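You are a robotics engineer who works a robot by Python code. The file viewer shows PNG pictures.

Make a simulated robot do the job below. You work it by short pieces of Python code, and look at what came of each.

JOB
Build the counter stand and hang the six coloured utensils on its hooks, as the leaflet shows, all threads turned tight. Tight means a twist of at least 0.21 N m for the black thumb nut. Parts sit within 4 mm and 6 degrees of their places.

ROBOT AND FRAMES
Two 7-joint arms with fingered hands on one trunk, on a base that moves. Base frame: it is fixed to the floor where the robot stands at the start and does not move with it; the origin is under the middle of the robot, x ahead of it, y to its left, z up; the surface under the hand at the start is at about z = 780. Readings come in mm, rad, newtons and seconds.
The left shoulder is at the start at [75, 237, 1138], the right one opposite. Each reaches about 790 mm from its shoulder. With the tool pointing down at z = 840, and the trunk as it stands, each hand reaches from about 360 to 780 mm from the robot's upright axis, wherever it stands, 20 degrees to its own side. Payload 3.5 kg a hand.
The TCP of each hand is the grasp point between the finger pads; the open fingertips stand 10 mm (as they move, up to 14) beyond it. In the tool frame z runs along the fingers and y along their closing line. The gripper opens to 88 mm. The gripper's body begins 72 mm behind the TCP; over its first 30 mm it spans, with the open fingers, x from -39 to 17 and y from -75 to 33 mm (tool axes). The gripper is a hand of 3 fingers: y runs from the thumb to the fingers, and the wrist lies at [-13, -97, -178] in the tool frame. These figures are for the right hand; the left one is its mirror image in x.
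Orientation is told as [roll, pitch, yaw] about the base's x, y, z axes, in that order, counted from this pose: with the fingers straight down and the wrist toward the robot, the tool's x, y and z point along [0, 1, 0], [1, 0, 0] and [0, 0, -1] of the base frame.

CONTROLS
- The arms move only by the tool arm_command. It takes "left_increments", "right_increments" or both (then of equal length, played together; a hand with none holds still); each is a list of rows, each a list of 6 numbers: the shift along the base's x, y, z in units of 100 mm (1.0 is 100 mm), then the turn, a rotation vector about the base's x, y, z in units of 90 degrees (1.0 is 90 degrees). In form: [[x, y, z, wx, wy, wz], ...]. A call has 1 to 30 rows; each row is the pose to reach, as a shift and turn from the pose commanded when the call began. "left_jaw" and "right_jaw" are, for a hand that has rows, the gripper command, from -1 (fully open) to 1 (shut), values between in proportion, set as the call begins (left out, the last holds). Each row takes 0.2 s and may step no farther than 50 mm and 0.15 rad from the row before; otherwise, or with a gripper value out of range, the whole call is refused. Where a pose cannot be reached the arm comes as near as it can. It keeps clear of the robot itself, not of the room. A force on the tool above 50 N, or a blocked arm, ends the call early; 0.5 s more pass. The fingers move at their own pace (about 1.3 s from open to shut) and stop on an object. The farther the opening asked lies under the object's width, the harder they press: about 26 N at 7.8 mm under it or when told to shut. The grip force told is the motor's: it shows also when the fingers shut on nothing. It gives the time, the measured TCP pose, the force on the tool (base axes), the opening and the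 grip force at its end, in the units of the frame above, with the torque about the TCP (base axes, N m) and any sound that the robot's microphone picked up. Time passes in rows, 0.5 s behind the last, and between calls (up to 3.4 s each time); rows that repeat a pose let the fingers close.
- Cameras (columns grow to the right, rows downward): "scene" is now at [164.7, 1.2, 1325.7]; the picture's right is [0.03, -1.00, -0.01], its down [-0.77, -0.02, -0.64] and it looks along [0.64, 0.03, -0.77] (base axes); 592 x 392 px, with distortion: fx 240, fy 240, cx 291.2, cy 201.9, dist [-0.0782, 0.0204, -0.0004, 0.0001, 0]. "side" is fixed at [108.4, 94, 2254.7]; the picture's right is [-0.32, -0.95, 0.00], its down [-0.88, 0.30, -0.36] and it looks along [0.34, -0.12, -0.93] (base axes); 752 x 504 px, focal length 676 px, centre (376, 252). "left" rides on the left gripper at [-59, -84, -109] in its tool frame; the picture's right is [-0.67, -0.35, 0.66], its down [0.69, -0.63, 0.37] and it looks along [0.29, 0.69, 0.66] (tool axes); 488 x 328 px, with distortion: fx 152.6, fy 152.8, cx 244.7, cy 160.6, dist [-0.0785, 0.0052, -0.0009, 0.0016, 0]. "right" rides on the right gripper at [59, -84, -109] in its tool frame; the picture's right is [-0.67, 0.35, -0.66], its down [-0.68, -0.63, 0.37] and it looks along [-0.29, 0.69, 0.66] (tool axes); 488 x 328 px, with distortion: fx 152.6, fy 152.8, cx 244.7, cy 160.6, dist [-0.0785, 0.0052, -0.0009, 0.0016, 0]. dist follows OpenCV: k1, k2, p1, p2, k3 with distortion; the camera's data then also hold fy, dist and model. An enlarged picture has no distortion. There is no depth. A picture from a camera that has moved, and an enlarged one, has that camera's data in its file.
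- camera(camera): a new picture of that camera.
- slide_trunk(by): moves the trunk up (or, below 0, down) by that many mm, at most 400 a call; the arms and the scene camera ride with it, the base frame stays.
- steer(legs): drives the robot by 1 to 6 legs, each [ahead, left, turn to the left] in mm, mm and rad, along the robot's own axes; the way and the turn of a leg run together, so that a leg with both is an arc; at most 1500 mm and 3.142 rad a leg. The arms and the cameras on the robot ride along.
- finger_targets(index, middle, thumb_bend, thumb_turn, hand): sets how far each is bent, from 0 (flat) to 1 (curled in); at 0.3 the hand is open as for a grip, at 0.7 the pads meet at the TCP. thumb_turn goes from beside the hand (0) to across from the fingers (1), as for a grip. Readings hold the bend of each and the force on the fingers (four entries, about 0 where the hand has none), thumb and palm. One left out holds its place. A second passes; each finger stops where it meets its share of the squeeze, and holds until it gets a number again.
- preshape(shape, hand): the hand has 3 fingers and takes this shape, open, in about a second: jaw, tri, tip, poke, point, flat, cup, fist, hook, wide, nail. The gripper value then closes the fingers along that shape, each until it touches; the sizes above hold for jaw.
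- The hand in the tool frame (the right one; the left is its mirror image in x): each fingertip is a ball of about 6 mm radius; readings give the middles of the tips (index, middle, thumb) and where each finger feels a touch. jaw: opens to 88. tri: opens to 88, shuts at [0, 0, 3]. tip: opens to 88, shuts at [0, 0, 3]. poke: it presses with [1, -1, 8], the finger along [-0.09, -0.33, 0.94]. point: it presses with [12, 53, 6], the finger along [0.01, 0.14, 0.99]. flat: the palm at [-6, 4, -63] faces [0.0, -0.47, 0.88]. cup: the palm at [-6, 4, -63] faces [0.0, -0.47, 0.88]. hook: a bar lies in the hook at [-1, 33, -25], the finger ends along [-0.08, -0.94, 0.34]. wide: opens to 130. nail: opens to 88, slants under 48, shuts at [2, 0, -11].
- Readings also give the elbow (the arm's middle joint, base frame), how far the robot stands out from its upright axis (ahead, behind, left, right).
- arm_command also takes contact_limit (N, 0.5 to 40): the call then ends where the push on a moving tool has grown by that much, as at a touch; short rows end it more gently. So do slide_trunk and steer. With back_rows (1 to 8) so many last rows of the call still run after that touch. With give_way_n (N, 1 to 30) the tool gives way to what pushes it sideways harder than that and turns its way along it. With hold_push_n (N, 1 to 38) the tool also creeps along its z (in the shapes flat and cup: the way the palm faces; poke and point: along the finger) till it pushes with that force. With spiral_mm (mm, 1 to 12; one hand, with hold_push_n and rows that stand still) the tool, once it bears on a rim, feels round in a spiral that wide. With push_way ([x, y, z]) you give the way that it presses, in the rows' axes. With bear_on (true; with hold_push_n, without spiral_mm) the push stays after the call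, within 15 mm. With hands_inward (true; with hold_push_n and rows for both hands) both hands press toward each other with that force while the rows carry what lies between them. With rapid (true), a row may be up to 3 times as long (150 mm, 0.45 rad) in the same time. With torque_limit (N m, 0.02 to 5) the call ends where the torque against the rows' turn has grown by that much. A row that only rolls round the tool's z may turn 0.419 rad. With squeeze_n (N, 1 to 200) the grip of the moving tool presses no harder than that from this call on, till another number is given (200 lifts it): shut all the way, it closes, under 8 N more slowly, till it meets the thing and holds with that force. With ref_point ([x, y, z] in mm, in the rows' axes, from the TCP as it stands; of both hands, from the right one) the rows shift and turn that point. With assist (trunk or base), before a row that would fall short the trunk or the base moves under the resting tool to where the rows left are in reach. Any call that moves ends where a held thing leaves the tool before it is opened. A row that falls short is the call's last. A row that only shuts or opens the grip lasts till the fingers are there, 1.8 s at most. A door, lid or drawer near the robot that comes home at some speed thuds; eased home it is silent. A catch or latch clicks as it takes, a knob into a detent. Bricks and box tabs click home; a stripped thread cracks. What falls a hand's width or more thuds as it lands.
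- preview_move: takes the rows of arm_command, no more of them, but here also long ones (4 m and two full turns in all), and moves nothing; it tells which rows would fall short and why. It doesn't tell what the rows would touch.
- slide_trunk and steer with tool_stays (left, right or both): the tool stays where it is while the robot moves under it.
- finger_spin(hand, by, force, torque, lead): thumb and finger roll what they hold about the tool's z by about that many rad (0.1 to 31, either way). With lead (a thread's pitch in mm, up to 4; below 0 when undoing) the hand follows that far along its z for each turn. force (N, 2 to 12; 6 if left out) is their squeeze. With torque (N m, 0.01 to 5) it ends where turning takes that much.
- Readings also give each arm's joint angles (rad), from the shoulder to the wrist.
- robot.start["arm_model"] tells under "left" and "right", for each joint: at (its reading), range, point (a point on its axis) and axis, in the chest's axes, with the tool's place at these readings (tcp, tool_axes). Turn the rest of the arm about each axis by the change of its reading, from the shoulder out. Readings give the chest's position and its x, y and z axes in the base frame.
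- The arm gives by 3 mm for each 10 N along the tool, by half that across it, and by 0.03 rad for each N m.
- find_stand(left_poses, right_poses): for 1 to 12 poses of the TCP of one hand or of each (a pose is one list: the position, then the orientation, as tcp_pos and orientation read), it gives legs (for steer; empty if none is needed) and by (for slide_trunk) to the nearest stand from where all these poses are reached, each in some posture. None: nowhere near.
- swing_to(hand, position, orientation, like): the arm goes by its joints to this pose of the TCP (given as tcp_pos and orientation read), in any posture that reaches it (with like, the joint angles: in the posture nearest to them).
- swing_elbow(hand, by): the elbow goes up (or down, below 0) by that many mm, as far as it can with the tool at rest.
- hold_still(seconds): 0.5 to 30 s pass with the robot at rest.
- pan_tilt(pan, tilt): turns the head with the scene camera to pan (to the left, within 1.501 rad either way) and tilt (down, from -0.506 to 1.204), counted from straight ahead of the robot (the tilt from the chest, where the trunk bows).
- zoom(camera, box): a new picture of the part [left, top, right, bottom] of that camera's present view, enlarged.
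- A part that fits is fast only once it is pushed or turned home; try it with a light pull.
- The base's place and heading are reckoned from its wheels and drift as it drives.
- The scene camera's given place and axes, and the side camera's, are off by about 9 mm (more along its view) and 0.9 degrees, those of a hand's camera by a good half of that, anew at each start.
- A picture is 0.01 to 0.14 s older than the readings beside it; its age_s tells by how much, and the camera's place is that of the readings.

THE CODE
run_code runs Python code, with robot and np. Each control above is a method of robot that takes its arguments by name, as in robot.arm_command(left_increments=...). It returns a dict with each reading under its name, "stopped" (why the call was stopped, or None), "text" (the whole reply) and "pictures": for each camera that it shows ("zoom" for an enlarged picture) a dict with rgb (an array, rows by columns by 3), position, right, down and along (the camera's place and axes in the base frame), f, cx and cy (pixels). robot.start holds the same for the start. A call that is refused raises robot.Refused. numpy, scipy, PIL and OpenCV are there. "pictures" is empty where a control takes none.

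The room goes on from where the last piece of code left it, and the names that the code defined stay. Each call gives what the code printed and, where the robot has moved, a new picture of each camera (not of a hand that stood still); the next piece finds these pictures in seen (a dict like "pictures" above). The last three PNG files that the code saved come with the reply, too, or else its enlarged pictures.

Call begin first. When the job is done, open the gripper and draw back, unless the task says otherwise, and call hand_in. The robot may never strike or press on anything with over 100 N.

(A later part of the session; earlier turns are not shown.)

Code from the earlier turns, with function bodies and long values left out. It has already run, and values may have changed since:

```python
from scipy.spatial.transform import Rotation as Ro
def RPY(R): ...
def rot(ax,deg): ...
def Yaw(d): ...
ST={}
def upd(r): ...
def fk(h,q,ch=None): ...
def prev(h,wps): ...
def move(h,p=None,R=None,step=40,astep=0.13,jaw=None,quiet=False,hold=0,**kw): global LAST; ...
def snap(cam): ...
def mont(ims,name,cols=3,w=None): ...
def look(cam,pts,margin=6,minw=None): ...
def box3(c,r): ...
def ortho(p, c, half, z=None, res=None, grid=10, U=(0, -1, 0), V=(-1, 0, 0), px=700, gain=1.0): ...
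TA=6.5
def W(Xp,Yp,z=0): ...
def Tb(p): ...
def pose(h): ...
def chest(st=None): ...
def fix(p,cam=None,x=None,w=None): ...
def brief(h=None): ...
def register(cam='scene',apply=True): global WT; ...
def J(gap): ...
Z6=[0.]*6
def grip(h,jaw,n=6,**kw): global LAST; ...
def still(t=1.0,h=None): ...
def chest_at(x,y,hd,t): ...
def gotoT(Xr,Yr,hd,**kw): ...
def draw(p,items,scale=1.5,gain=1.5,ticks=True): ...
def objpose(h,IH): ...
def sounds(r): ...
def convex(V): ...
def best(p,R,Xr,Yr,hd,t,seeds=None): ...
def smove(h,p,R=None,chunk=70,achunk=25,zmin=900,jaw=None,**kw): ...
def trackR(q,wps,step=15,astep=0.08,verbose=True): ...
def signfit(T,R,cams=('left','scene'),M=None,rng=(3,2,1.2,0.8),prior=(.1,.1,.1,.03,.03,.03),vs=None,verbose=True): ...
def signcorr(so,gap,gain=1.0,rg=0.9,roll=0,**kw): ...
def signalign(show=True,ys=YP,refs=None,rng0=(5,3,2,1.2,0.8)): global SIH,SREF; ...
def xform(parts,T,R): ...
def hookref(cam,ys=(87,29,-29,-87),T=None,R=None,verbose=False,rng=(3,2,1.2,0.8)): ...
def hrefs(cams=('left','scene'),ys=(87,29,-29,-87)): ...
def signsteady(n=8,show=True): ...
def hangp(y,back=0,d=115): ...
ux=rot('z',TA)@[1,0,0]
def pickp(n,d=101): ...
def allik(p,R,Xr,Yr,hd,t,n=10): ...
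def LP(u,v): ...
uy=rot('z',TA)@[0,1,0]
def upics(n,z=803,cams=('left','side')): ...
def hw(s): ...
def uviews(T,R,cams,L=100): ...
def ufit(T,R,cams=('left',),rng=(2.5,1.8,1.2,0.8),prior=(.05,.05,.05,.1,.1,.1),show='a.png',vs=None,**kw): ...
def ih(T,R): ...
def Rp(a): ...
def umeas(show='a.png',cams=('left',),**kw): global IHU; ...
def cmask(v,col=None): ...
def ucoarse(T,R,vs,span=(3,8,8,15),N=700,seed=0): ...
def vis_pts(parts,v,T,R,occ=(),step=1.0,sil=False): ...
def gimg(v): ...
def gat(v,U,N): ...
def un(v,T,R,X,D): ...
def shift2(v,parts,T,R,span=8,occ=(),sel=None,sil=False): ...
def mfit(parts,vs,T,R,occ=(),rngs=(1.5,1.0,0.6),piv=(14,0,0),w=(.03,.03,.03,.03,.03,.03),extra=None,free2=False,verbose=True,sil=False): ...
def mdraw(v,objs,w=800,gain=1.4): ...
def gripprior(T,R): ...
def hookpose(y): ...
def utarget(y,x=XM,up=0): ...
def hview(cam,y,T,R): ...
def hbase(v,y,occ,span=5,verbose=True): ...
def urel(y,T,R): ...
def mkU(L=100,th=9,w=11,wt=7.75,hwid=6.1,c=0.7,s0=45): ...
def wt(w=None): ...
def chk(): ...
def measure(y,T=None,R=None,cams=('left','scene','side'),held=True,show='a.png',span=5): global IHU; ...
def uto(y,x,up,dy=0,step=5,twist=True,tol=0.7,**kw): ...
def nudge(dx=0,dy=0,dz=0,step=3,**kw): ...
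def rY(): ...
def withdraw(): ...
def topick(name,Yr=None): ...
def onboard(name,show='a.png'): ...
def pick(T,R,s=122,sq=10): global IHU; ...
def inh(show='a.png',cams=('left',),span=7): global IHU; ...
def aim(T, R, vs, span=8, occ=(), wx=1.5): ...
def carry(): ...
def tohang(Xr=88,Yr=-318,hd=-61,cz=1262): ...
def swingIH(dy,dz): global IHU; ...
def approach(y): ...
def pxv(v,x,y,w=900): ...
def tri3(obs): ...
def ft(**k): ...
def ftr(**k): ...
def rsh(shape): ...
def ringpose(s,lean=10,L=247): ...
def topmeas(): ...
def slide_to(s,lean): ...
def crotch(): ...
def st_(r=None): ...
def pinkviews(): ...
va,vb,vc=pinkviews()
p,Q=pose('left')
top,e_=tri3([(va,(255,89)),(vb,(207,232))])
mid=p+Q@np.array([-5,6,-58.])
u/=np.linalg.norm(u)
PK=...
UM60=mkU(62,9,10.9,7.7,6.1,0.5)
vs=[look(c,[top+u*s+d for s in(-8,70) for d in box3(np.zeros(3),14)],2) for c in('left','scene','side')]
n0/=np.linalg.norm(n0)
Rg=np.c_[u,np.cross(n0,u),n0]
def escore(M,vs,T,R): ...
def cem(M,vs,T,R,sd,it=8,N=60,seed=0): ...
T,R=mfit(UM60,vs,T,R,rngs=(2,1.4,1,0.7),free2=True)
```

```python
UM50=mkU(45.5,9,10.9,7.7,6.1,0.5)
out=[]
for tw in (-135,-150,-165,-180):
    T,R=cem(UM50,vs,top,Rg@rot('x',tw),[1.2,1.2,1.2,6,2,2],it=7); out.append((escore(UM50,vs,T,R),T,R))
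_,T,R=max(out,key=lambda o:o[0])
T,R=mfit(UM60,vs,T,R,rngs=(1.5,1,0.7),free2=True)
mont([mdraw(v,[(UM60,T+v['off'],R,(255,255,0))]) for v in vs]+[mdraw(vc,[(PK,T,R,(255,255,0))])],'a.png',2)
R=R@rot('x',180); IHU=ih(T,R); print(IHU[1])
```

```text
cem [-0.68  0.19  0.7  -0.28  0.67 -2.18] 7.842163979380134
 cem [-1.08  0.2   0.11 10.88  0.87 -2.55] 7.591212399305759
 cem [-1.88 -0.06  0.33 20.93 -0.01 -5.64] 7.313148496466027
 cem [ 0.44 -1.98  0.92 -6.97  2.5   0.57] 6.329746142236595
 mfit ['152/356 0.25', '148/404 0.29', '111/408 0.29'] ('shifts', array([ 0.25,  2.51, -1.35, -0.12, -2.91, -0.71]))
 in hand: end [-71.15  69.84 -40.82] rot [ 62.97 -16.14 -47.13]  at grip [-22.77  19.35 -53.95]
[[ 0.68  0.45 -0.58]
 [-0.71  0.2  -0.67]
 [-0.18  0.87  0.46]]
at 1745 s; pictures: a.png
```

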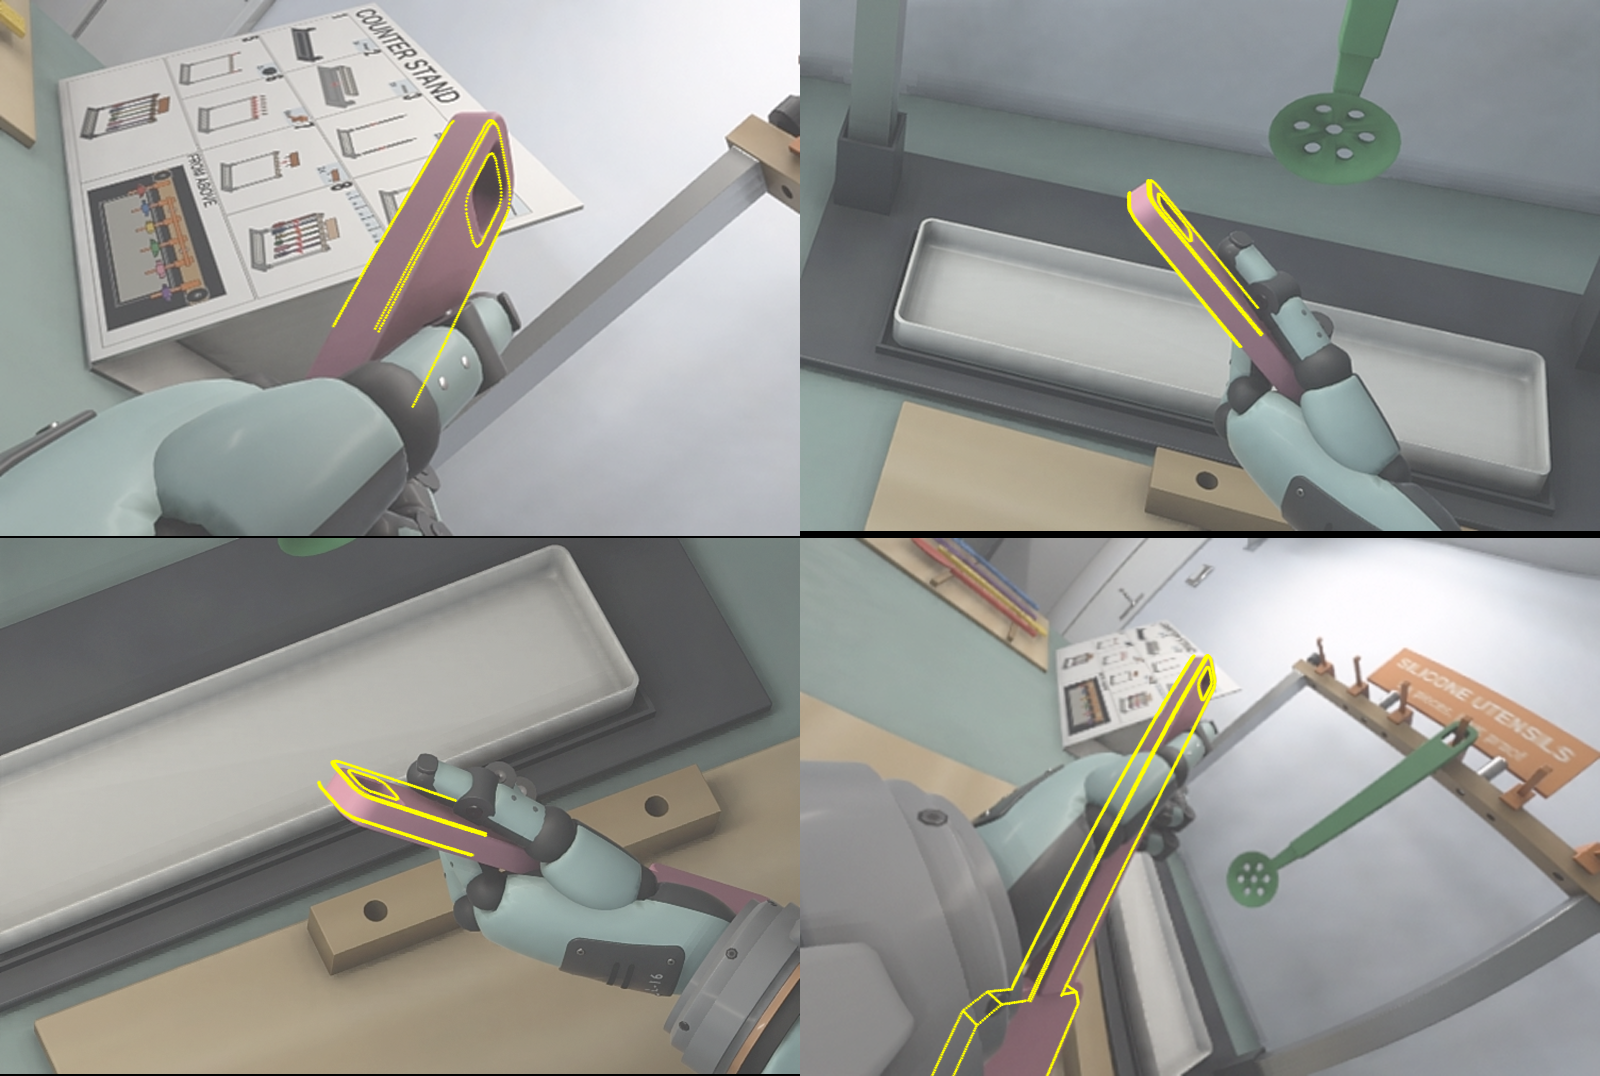

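```python
FT=W(427,136,786)
def laypose(inc,roll=12,lift=0):
    a=np.radians(inc); u=-ux*np.cos(a)-np.array([0,0,np.sin(a)]); dn=ux*np.sin(a)-np.array([0,0,np.cos(a)])
    t,r=IHU; uT=r[:,0]; zT=np.array([0,-np.sin(np.radians(roll)),np.cos(np.radians(roll))]); zT-=uT*(zT@uT); zT/=np.linalg.norm(zT)
    Q=np.c_[u,np.cross(dn,u),dn]@np.c_[uT,np.cross(zT,uT),zT].T
    Rr=Q@r; low=(PK[2]['V']@Rr.T)[:,2].min(); T=FT-Rr@[247,0,0]; T[2]=786-low+lift
    return T-Q@t,Q
tp,tQ=laypose(27); print(Tb(tp),np.degrees(RPY(tQ)))
for nm,pt in [('cam',[-59,-84,-109]),('wrist',[13,-97,-178]),('flange',[5,-55,-120]),('tips',[0,0,12]),('thumb open',[0,-40,10]),('knuckle',[0,10,-10])]: print(nm,Tb(tp+tQ@pt))
for st in [(40,-277,-60,180),(20,-277,-60,180),(0,-250,-60,180),(0,-200,-60,180)]:
    print(st)
    for pp,QQ in [(tp+[0,0,100],tQ),(tp,tQ),(W(585,136,830),Rp(65)),(W(580,136,802),Rp(88))]:
        e,q,m=best(pp,QQ,*st,seeds=[[-0.4,0.3,0.9,1.6,2.3,1.6,-1.5]]); c_=W(*st[:2]); print('    e %.1f m %.2f'%(e,m),q,Tb(fk('left',q,chest_at(c_[0],c_[1],st[2]+TA,st[3]))[2][3]).round())
```

```text
[592.61 147.45 821.34] [-22.77 -31.9   58.11]
cam [517.41  32.89 881.67]
wrist [425.86  67.26 905.15]
flange [487.92  97.55 884.57]
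tips [599.88 149.15 811.94]
thumb open [577.58 122.25 792.37]
knuckle [591.82 152.69 834.45]
(40, -277, -60, 180)
    e 0.1 m 0.31 [-0.84  0.09  0.8   1.7   2.23  0.59 -1.3 ] [ 161.   38. 1112.]
    e 0.0 m 0.38 [-0.44 -0.02  1.19  1.28  1.3   0.18 -0.55] [ 204.  -51. 1044.]
    e 0.1 m 0.26 [-0.38  0.05  1.22  1.54  2.6   1.13 -1.82] [ 231.  -53. 1040.]
    e 0.0 m 0.56 [-0.15  0.2   1.43  1.31  2.3   1.44 -2.27] [ 308.  -86. 1033.]
(20, -277, -60, 180)
    e 0.1 m 0.34 [-0.81  0.14  0.8   1.66  2.26  0.6  -1.33] [ 159.   41. 1108.]
    e 0.0 m 0.41 [-0.35  0.01  1.32  1.23  1.12  0.11 -0.43] [ 207.  -65. 1036.]
    e 0.1 m 0.28 [-0.3   0.09  1.29  1.48  2.58  1.12 -1.87] [ 234.  -64. 1035.]
    e 0.0 m 0.59 [-0.1   0.26  1.46  1.22  2.27  1.41 -2.27] [ 311.  -90. 1037.]
(0, -250, -60, 180)
    e 0.0 m 0.40 [-0.75  0.16  0.78  1.68  2.26  0.69 -1.41] [ 154.   62. 1098.]
    e 0.0 m 0.47 [-0.42  0.07  1.07  1.25  1.62  0.32 -0.88] [ 189.  -17. 1043.]
    e 0.0 m 0.37 [-0.24  0.1   1.27  1.48  2.49  1.16 -1.85] [ 228.  -51. 1030.]
    e 0.0 m 0.66 [-0.04  0.27  1.44  1.2   2.2   1.44 -2.25] [ 305.  -78. 1037.]
(0, -200, -60, 180)
    e 0.0 m 0.43 [-0.72  0.14  0.7   1.78  2.18  0.85 -1.47] [ 153.  100. 1088.]
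    e 0.0 m 0.51 [-0.53  0.11  0.74  1.36  1.76  0.65 -1.01] [ 182.   56. 1055.]
    e 0.0 m 0.47 [-0.28  0.07  1.08  1.57  2.4   1.3  -1.73] [ 216.   -1. 1030.]
    e 0.0 m 0.60 [-0.02  0.2   1.33  1.31  2.13  1.55 -2.2 ] [ 291.  -46. 1030.]
at 1745 s; pictures: none, as the robot has not moved
```

```python
p,Q=pose('left')
smove('left',p+[-15,15,45],Q,step=15); st_()
smove('left',W(690,rY()+30,985),Q,step=20); st_()
upd(robot.slide_trunk(by=float(1316.6-chest()[0][2]))); st_()
gotoT(0,-200,-60); register(); brief('left'); st_()
tp,tQ=laypose(31); p,Q=pose('left')
Rm=Ro.from_rotvec(0.6*Ro.from_matrix(tQ@Q.T).as_rotvec()).as_matrix()@Q
WPS=[(W(600,-10,990),Rm),(tp+[0,0,90],tQ),(tp+[0,0,5],tQ)]
print(prev('left',WPS).split('\n')[0]); trackR(np.array(ST['left_joint angles']),WPS)
```

```text
left: p=[ 747.9  -318.86  981.3 ] rpy=[-95.97   3.15  87.05] F=[ 0.1 -1.  -0.4] T=[0.03, -0.07, 0.0] gap=1.5 grip=14.2 el=[ 423. -163.  973.] q=[0.06, 0.3, -0.08, 1.62, 1.14, 2.04, -0.62]
bend [0.94, 0.99, 0.75, 0.14] ff [9.8, 5.3, 0.0, 0.0, 9.1, 9.2] touch [[-11.6, 22.9, -48.3], [5.0, -4.7, -51.4], [-19.1, 4.4, -62.4]] tips [[-7.5, 4.7, -43.8], [8.5, 0.2, -47.5], [-43.6, 38.0, -33.5]] F [0.1, -1.0, -0.4] grip 14.2 None
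left: p=[ 716.31 -202.98  985.8 ] rpy=[-96.54   3.09  87.33] F=[-0.3  0.5 -1. ] T=[0.02, -0.03, 0.01] gap=1.5 grip=13.9 el=[384. -52. 992.] q=[-0.29, 0.41, -0.05, 1.91, 1.23, 2.03, -0.55]
bend [0.94, 0.99, 0.75, 0.14] ff [9.6, 5.1, 0.0, 0.1, 9.1, 9.2] touch [[-11.9, 22.3, -49.1], [4.4, -5.4, -52.2], [-19.7, 3.7, -63.0]] tips [[-7.5, 4.7, -43.8], [8.5, 0.2, -47.5], [-43.6, 38.0, -33.5]] F [-0.3, 0.5, -1.0] grip 13.9 None
bend [0.94, 0.99, 0.75, 0.14] ff [9.9, 4.2, 0.0, 0.0, 9.4, 9.4] touch [[-7.1, 5.3, -47.3], [4.9, -5.2, -51.4], [-17.9, 2.2, -63.2]] tips [[-6.0, 4.3, -44.2], [8.5, 0.2, -47.5], [-43.6, 38.0, -33.5]] F [-0.3, 0.4, -0.3] grip 13.9 None
robot [  27.05 -207.36  -53.38] None [288.0, 260.0, 548.0, 467.0]
 table frame [   3.4  -209.09] -59.88470558807882
register n 75 WT [ 3.91 -2.   -7.94] nuis [-0.   -0.09 -0.62 -0.63  0.37 -0.5 ] res 0.03
left: p=[ 617.52  -90.58 1042.5 ] rpy=[-96.6    3.21  88.41] F=[ 0.1 -0.3 -0.6] T=[0.0, -0.01, -0.01] gap=1.5 grip=13.8 el=[ 232.   10. 1025.] q=[-0.27, 0.15, 0.15, 1.88, 1.22, 1.66, -0.44]
bend [0.94, 0.99, 0.75, 0.14] ff [9.7, 4.3, 0.1, 0.1, 9.4, 9.3] touch [[-6.9, 5.0, -47.8], [4.4, -4.6, -51.8], [-17.7, 2.7, -63.4]] tips [[-6.0, 4.3, -44.2], [8.5, 0.2, -47.5], [-43.6, 38.0, -33.5]] F [0.1, -0.3, -0.6] grip 13.8 None
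every row is in reach
[597.  58. 990.] [-0.67, 0.32, 0.27, 2.02, 1.73, 1.48, -1.0] el [ 200.  110. 1086.] wr [ 411.  -75. 1025.] e 0.0
[570. 213. 922.] [-0.91, 0.51, 0.29, 1.75, 2.02, 1.24, -1.05] el [ 208.  175. 1157.] wr [419.  67. 994.] e 0.0
[570. 213. 837.] [-0.72, 0.47, 0.19, 1.39, 1.85, 1.15, -0.8] el [ 228.  137. 1112.] wr [419.  67. 909.] e 0.0
at 1752 s; pictures: scene, right, left, side, 4571_zoom.png
```

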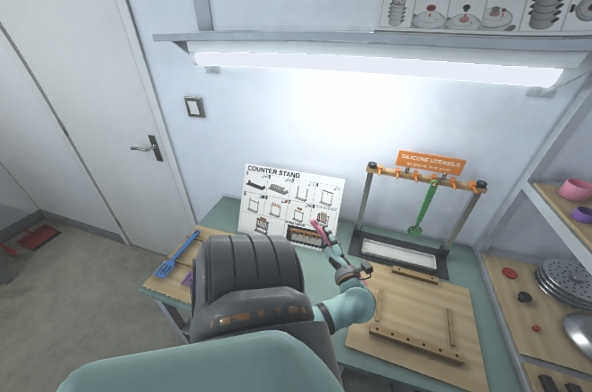

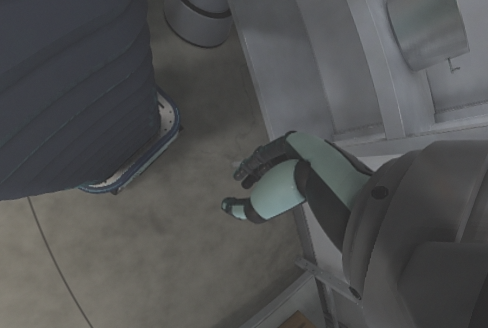

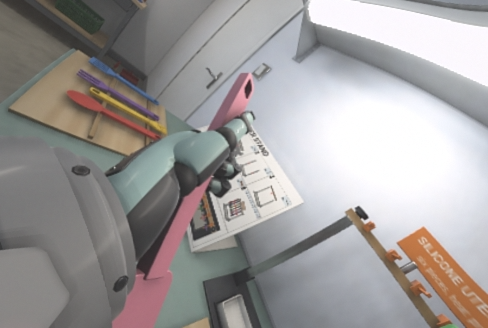

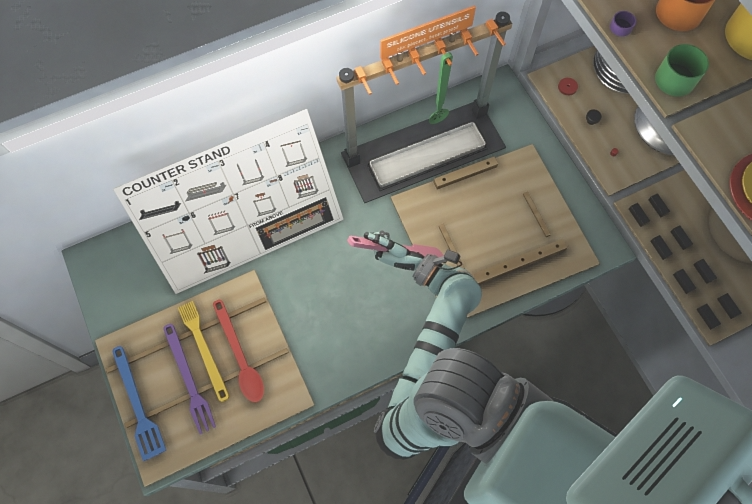

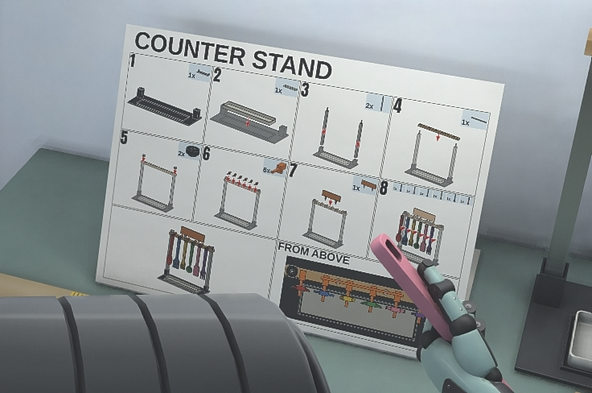

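```python
for w_,R_ in WPS[:2]+[(tp+[0,0,30],tQ)]:
    r=smove('left',w_,R_,step=20,astep=0.08)
    if r['stopped']: break
st_()
def laylook():
    cs=[W(x,y,z) for x in(390,690) for y in(90,230) for z in(786,900)]
    vb=look('side',cs,2); vc=fix(snap('left'),'left'); return vb,vc
vb,vc=laylook(); T,R=objpose('left',IHU)
mont([mdraw(vb,[(PK,T,R,(255,255,0))],w=900),mdraw(vc,[(PK,T,R,(255,255,0))],w=900)],'a.png',2)
```

```text
left: p=[597.59  56.78 990.7 ] rpy=[-59.07 -23.55  78.1 ] F=[-0.1  0.2 -0.6] T=[0.02, -0.02, 0.02] gap=1.3 grip=14.3 el=[ 193.  136. 1090.] q=[-0.69, 0.35, 0.25, 2.02, 1.73, 1.5, -0.98]
left: p=[569.13 213.41 922.3 ] rpy=[-26.7  -34.49  60.22] F=[ 0.3 -0.1  0. ] T=[-0.02, -0.05, 0.02] gap=1.2 grip=9.3 el=[ 189.  198. 1166.] q=[-0.93, 0.54, 0.28, 1.75, 2.02, 1.25, -1.02]
left: p=[570.23 213.11 861.1 ] rpy=[-26.53 -34.09  60.22] F=[-0.1 -0.1 -0.2] T=[0.03, -0.04, -0.03] gap=1.3 grip=10.1 el=[ 207.  173. 1128.] q=[-0.79, 0.5, 0.2, 1.5, 1.91, 1.18, -0.86]
bend [0.95, 1.0, 0.75, 0.13] ff [7.1, 2.8, 0.0, 0.0, 9.3, 6.3] touch [[-7.6, 3.7, -47.0], [5.5, -5.5, -52.9], [-16.0, -0.3, -64.3]] tips [[-5.5, 4.3, -43.4], [8.7, 0.6, -47.9], [-44.5, 37.9, -35.2]] F [-0.1, -0.1, -0.2] grip 10.1 None
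at 1760 s; pictures: scene, left, side, a.png
```

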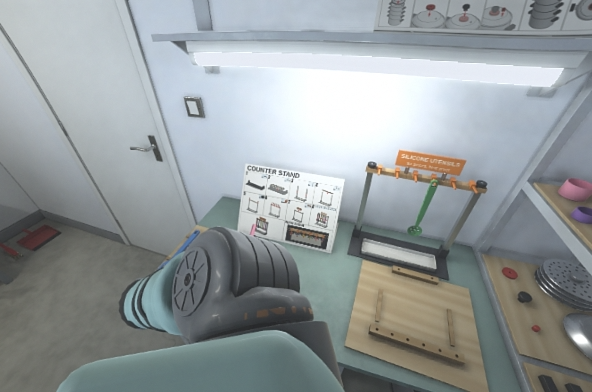

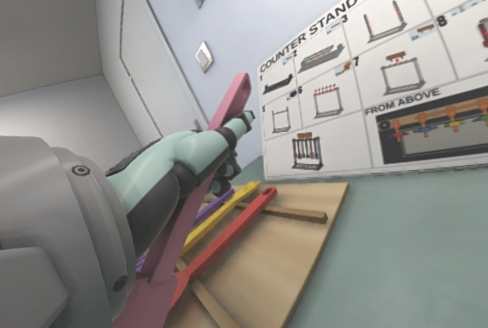

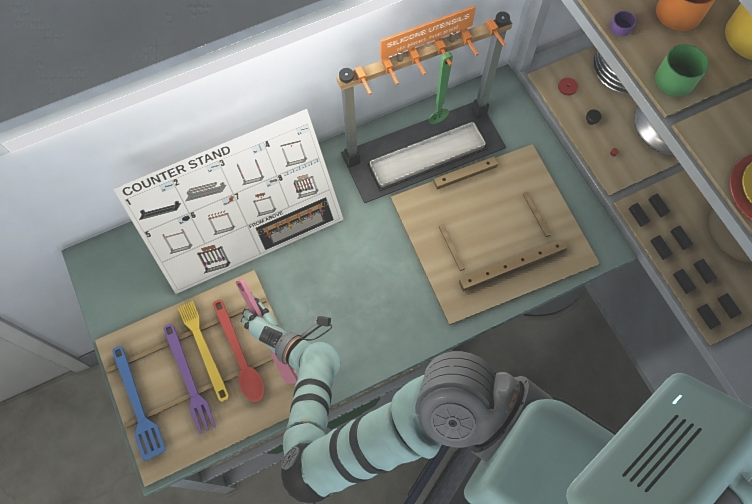

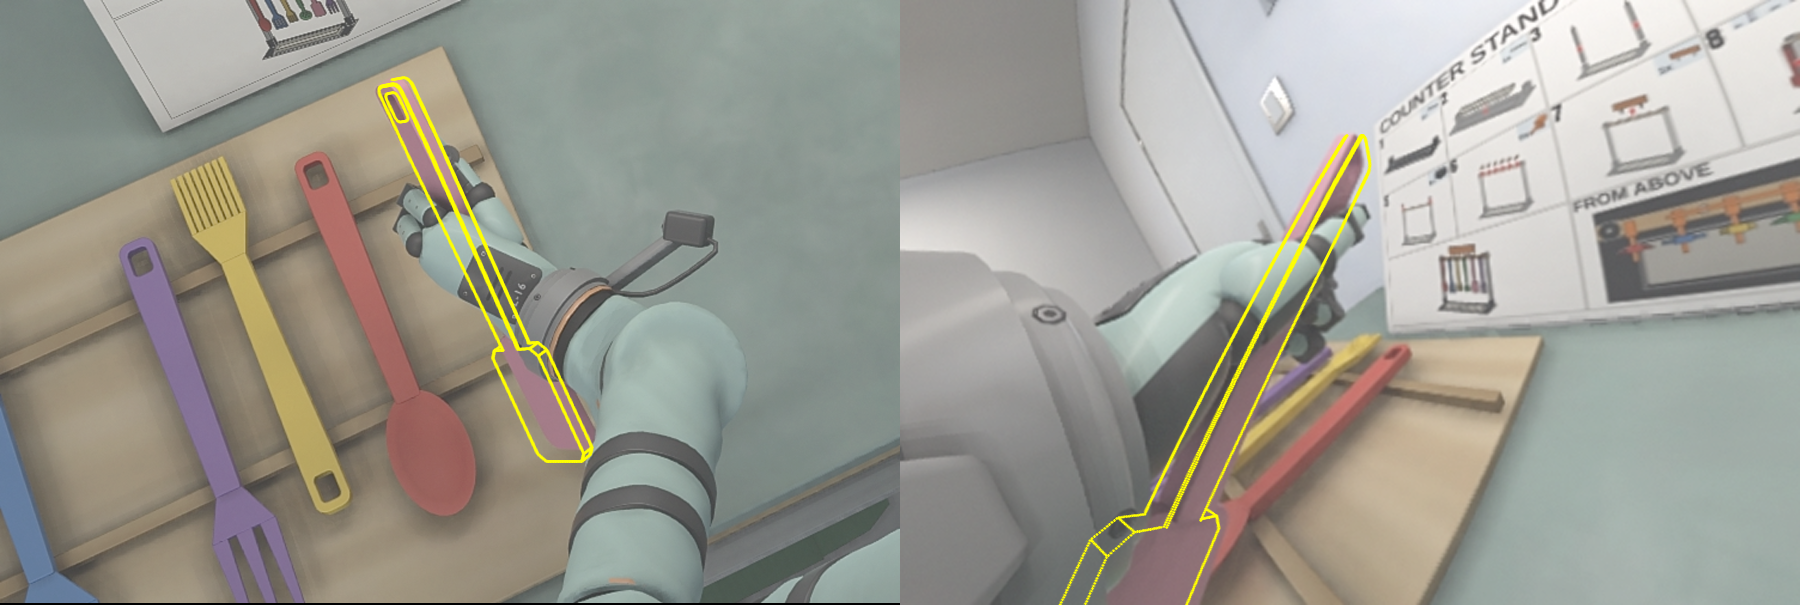

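```python
p,Q=pose('left')
move('left',p+8*uy+[0,0,-14],Q,step=5,quiet=True,contact_limit=2.5)
for k in range(8):
    p,Q=pose('left'); r=move('left',p+[0,0,-3.5],Q,step=2,quiet=True,hold=3)
    F=np.array(ST.get('left_mean force') or ST['left_wrist_force']); print(pose('left')[0],F,ST['left_finger forces'])
    if F[2]>0.15: break
vb,vc=laylook(); T,R=objpose('left',IHU)
mont([draw(vb,[],scale=1.2),draw(vc,[],scale=1.8)],'a.png',2)
```

```text
[572.2  221.39 843.1 ] [ 0.06  0.18 -0.55] [9.0, 6.5, 0.0, 0.1, 12.2, 7.3]
[571.49 220.7  840.4 ] [-0.24  0.26 -0.68] [8.9, 6.5, 0.1, 0.0, 12.2, 7.3]
[570.41 222.4  836.7 ] [-0.14 -0.01 -0.55] [9.0, 6.5, 0.1, 0.0, 12.2, 7.4]
[570.59 220.4  833.8 ] [-0.39  0.23 -0.61] [9.0, 6.5, 0.0, 0.1, 12.1, 7.2]
[571.8  221.69 829.9 ] [ 0.61  0.01 -0.35] [9.6, 6.4, 0.0, 0.0, 13.3, 7.6]
[569.4  221.21 826.9 ] [ 0.19 -0.17  1.02] [9.5, 6.0, 0.0, 0.0, 14.4, 7.8]
at 1768 s; pictures: scene, left, side, a.png
```

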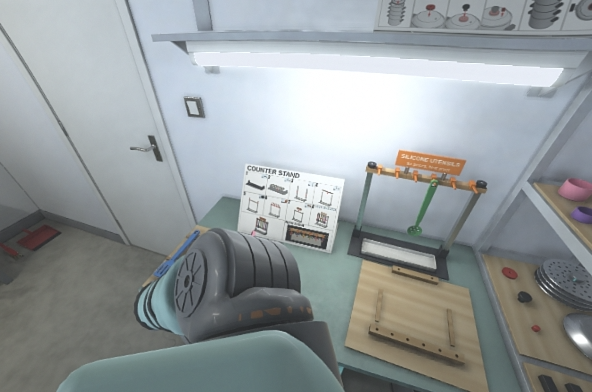

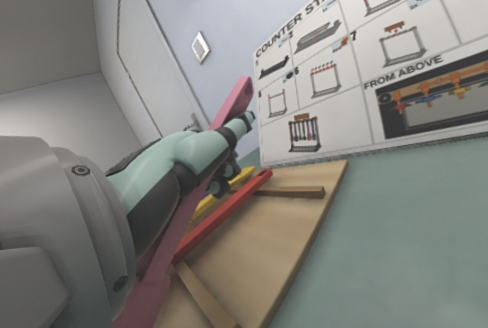

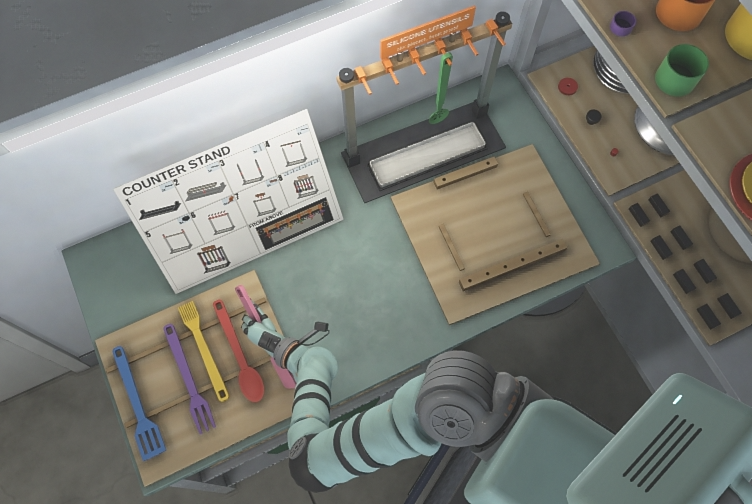

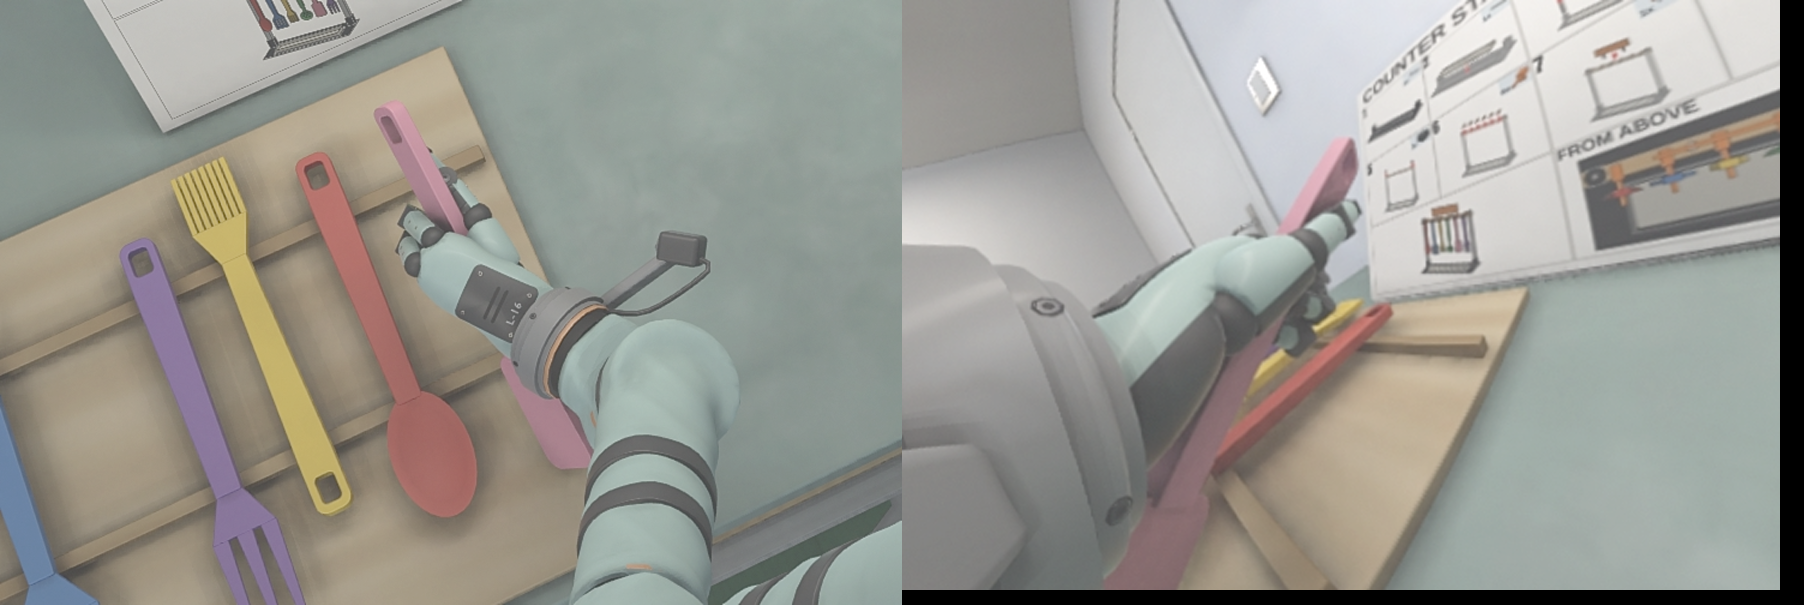

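```python
p,Q=pose('left'); move('left',p+[0,0,2.5],Q,step=2,quiet=True)
def lay2():
    vb,vc=laylook(); mont([draw(vb,[],scale=1.2),draw(vc,[],scale=1.8)],'a.png',2); return vb,vc
for k in range(3):
    ft(thumb_bend=0.75,thumb_turn=0.5)
    if ST['left_bend'][3]>0.45: break
lay2()
```

```text
bend [0.97, 1.0, 0.83, 0.14] ff [1.1, 0.0, 0.1, 0.0, 0.8, 0.0] touch [[-7.4, 4.0, -51.5], None, [-11.4, -9.0, -68.2]] tips [[-6.1, 4.1, -45.6], [9.2, 0.3, -51.1], [-58.6, 23.4, -33.3]] F [0.4, -0.7, 0.0] None
bend [0.97, 1.0, 0.81, 0.16] ff [0.7, 0.1, 0.0, 0.0, 0.6, 0.0] touch [[-7.9, 3.9, -51.8], None, [-12.2, -7.4, -67.7]] tips [[-6.9, 3.9, -47.4], [9.2, 0.3, -51.1], [-60.3, 20.8, -30.8]] F [-1.0, -0.5, 0.7] None
bend [0.97, 1.0, 0.8, 0.18] ff [0.6, 0.0, 0.1, 0.0, 0.5, 0.0] touch [[-6.5, 4.1, -50.5], None, [-12.0, -7.7, -68.7]] tips [[-6.9, 3.9, -47.4], [9.2, 0.3, -51.1], [-61.8, 14.4, -28.1]] F [1.1, 0.3, -0.9] None
at 1773 s; pictures: scene, left, side, a.png
```

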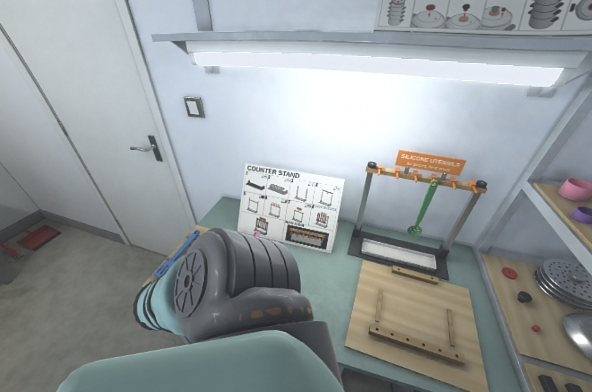

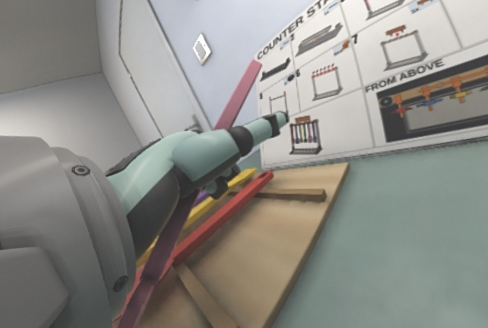

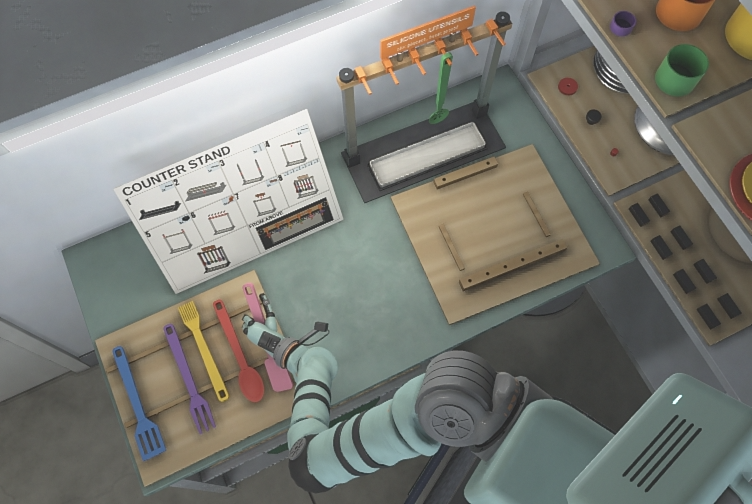

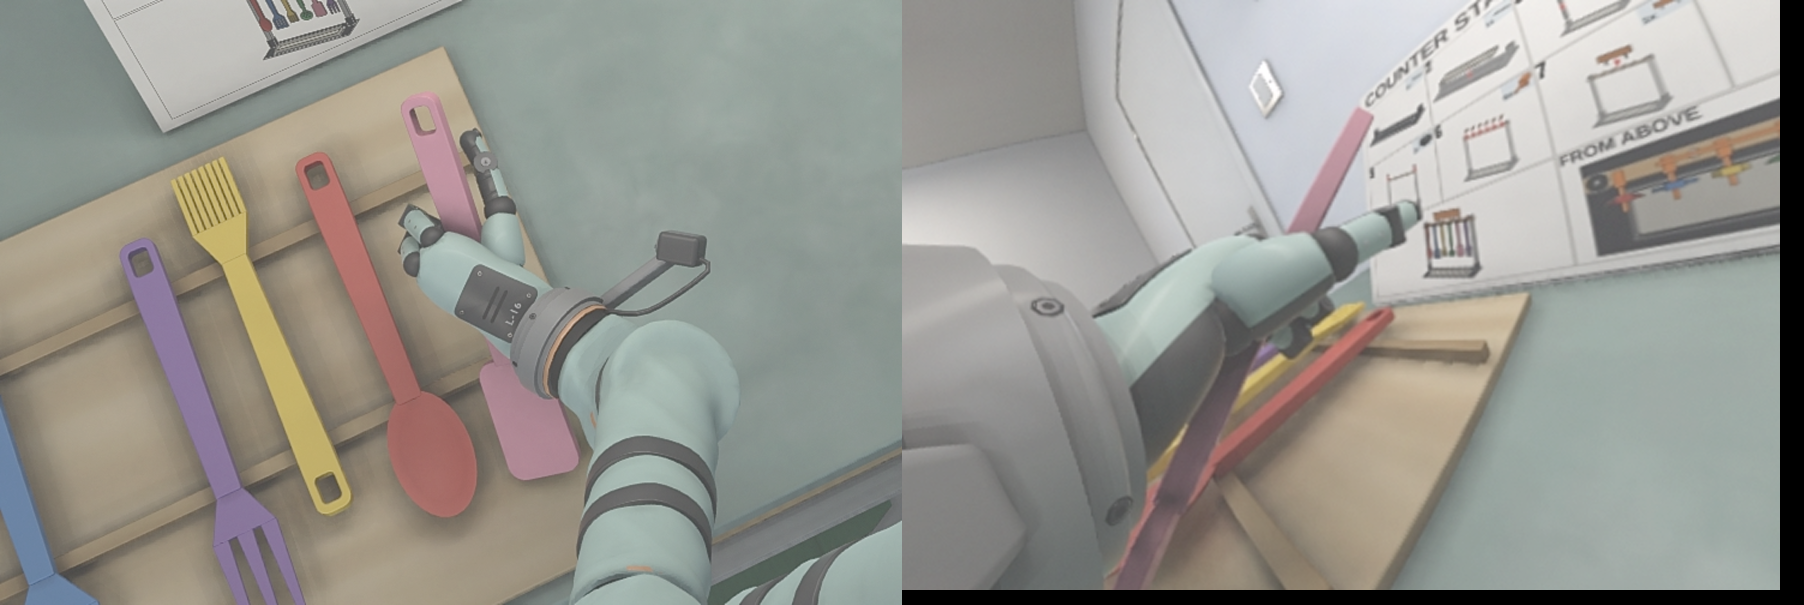

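```python
for k in range(3):
    ft(index=0.9,middle=0.9)
    if max(ST['left_bend'][:2])<0.92: break
lay2()
```

```text
bend [0.93, 0.96, 0.84, 0.15] ff [0.2, 0.1, 0.0, 0.1, 0.1, 0.1] touch [[-6.5, 4.1, -50.5], None, [-12.0, -7.7, -68.7]] tips [[-5.6, -1.9, -39.0], [7.6, -5.7, -42.9], [-59.1, 22.7, -33.6]] F [-0.6, -0.3, -0.7] None
bend [0.89, 0.9, 0.82, 0.15] ff [0.2, 0.0, 0.0, 0.0, 0.1, 0.1] touch [[-7.1, -12.1, -35.2], None, None] tips [[-6.0, -11.1, -31.0], [7.8, -11.0, -33.6], [-67.3, 13.3, -34.4]] F [0.9, 0.6, -1.8] None
at 1777 s; pictures: scene, left, side, a.png
```

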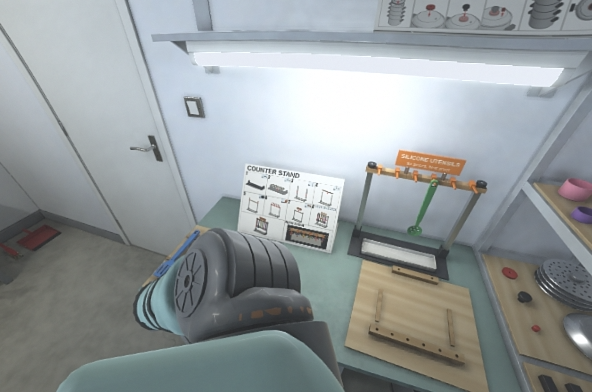

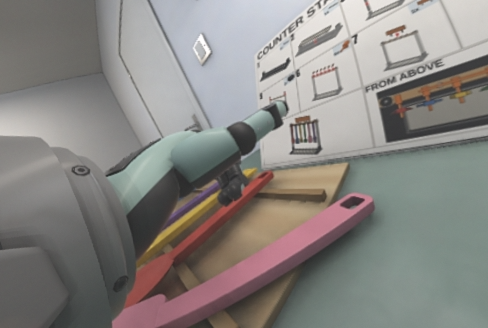

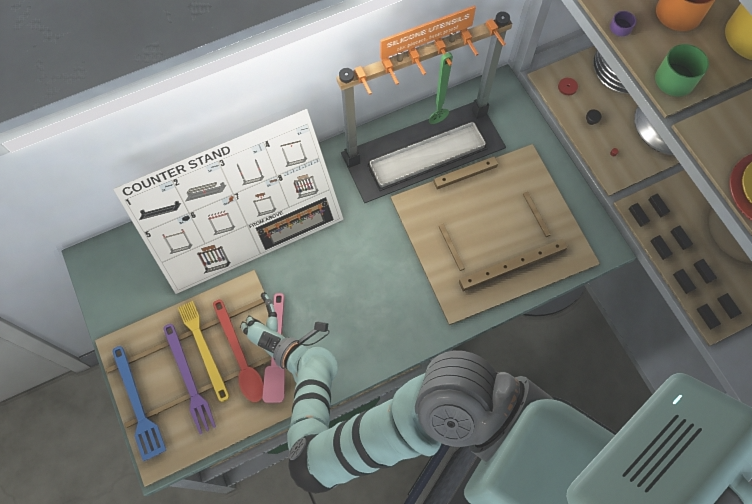

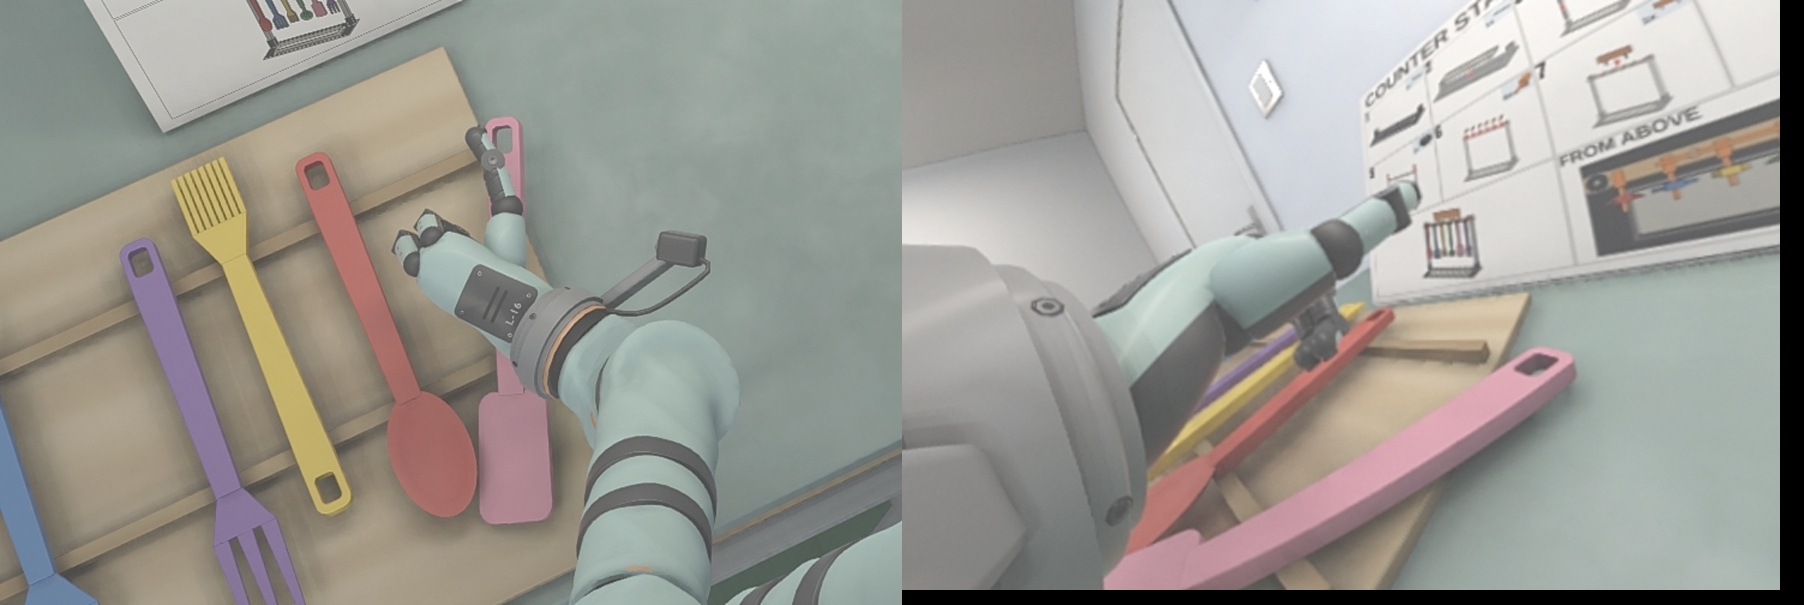

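```python
print([l for l in LAST['text'].split('\n') if 'sound' in l], sounds() if False else '')
p,Q=pose('left')
smove('left',p+[0,0,60],Q,step=15)
upd(robot.preshape(shape='jaw',hand='left')); st_()
smove('left',W(560,110,900),Yaw(90+TA-21),jaw=J(32))
vb=look('side',[W(x,y,795) for x in(380,690) for y in(40,240)],2)
vc=look('left',[W(x,y,795) for x in(380,690) for y in(40,240)],2)
mont([ortho(v,W(535,130,802),(160,90),U=ux,V=-uy,px=1280,grid=10,gain=1.4) for v in(vb,vc)],'a.png',1)
```

```text
[] 
left: p=[571.1 222.2 889.2] rpy=[-26.59 -33.98  60.16] F=[-0.8  0.1  0. ] T=[0.0, -0.01, 0.02] gap=53.4 grip=0.0 el=[ 202.  188. 1150.] q=[-0.87, 0.54, 0.23, 1.61, 1.98, 1.2, -0.91]
bend [0.33, 0.37, 0.33, 0.92] ff [0.0, 0.0, 0.1, 0.0, 0.1, 0.0] touch [[-7.1, -12.1, -35.2], None, None] tips [[-4.8, 47.2, 3.2], [8.9, 42.5, 3.8], [-4.1, -46.3, 3.2]] F [-0.5, 0.4, 0.3] grip 0.1 None
left: p=[544.3  171.61 901.9 ] rpy=[ 0.23  0.23 75.58] F=[ 0.8  0.  -0.1] T=[-0.05, 0.01, 0.0] gap=31.3 grip=0.1 el=[ 256.  193. 1161.] q=[-0.78, 0.68, 0.49, 1.82, 2.85, 1.87, -1.84]
at 1782 s; pictures: scene, left, side, a.png
```

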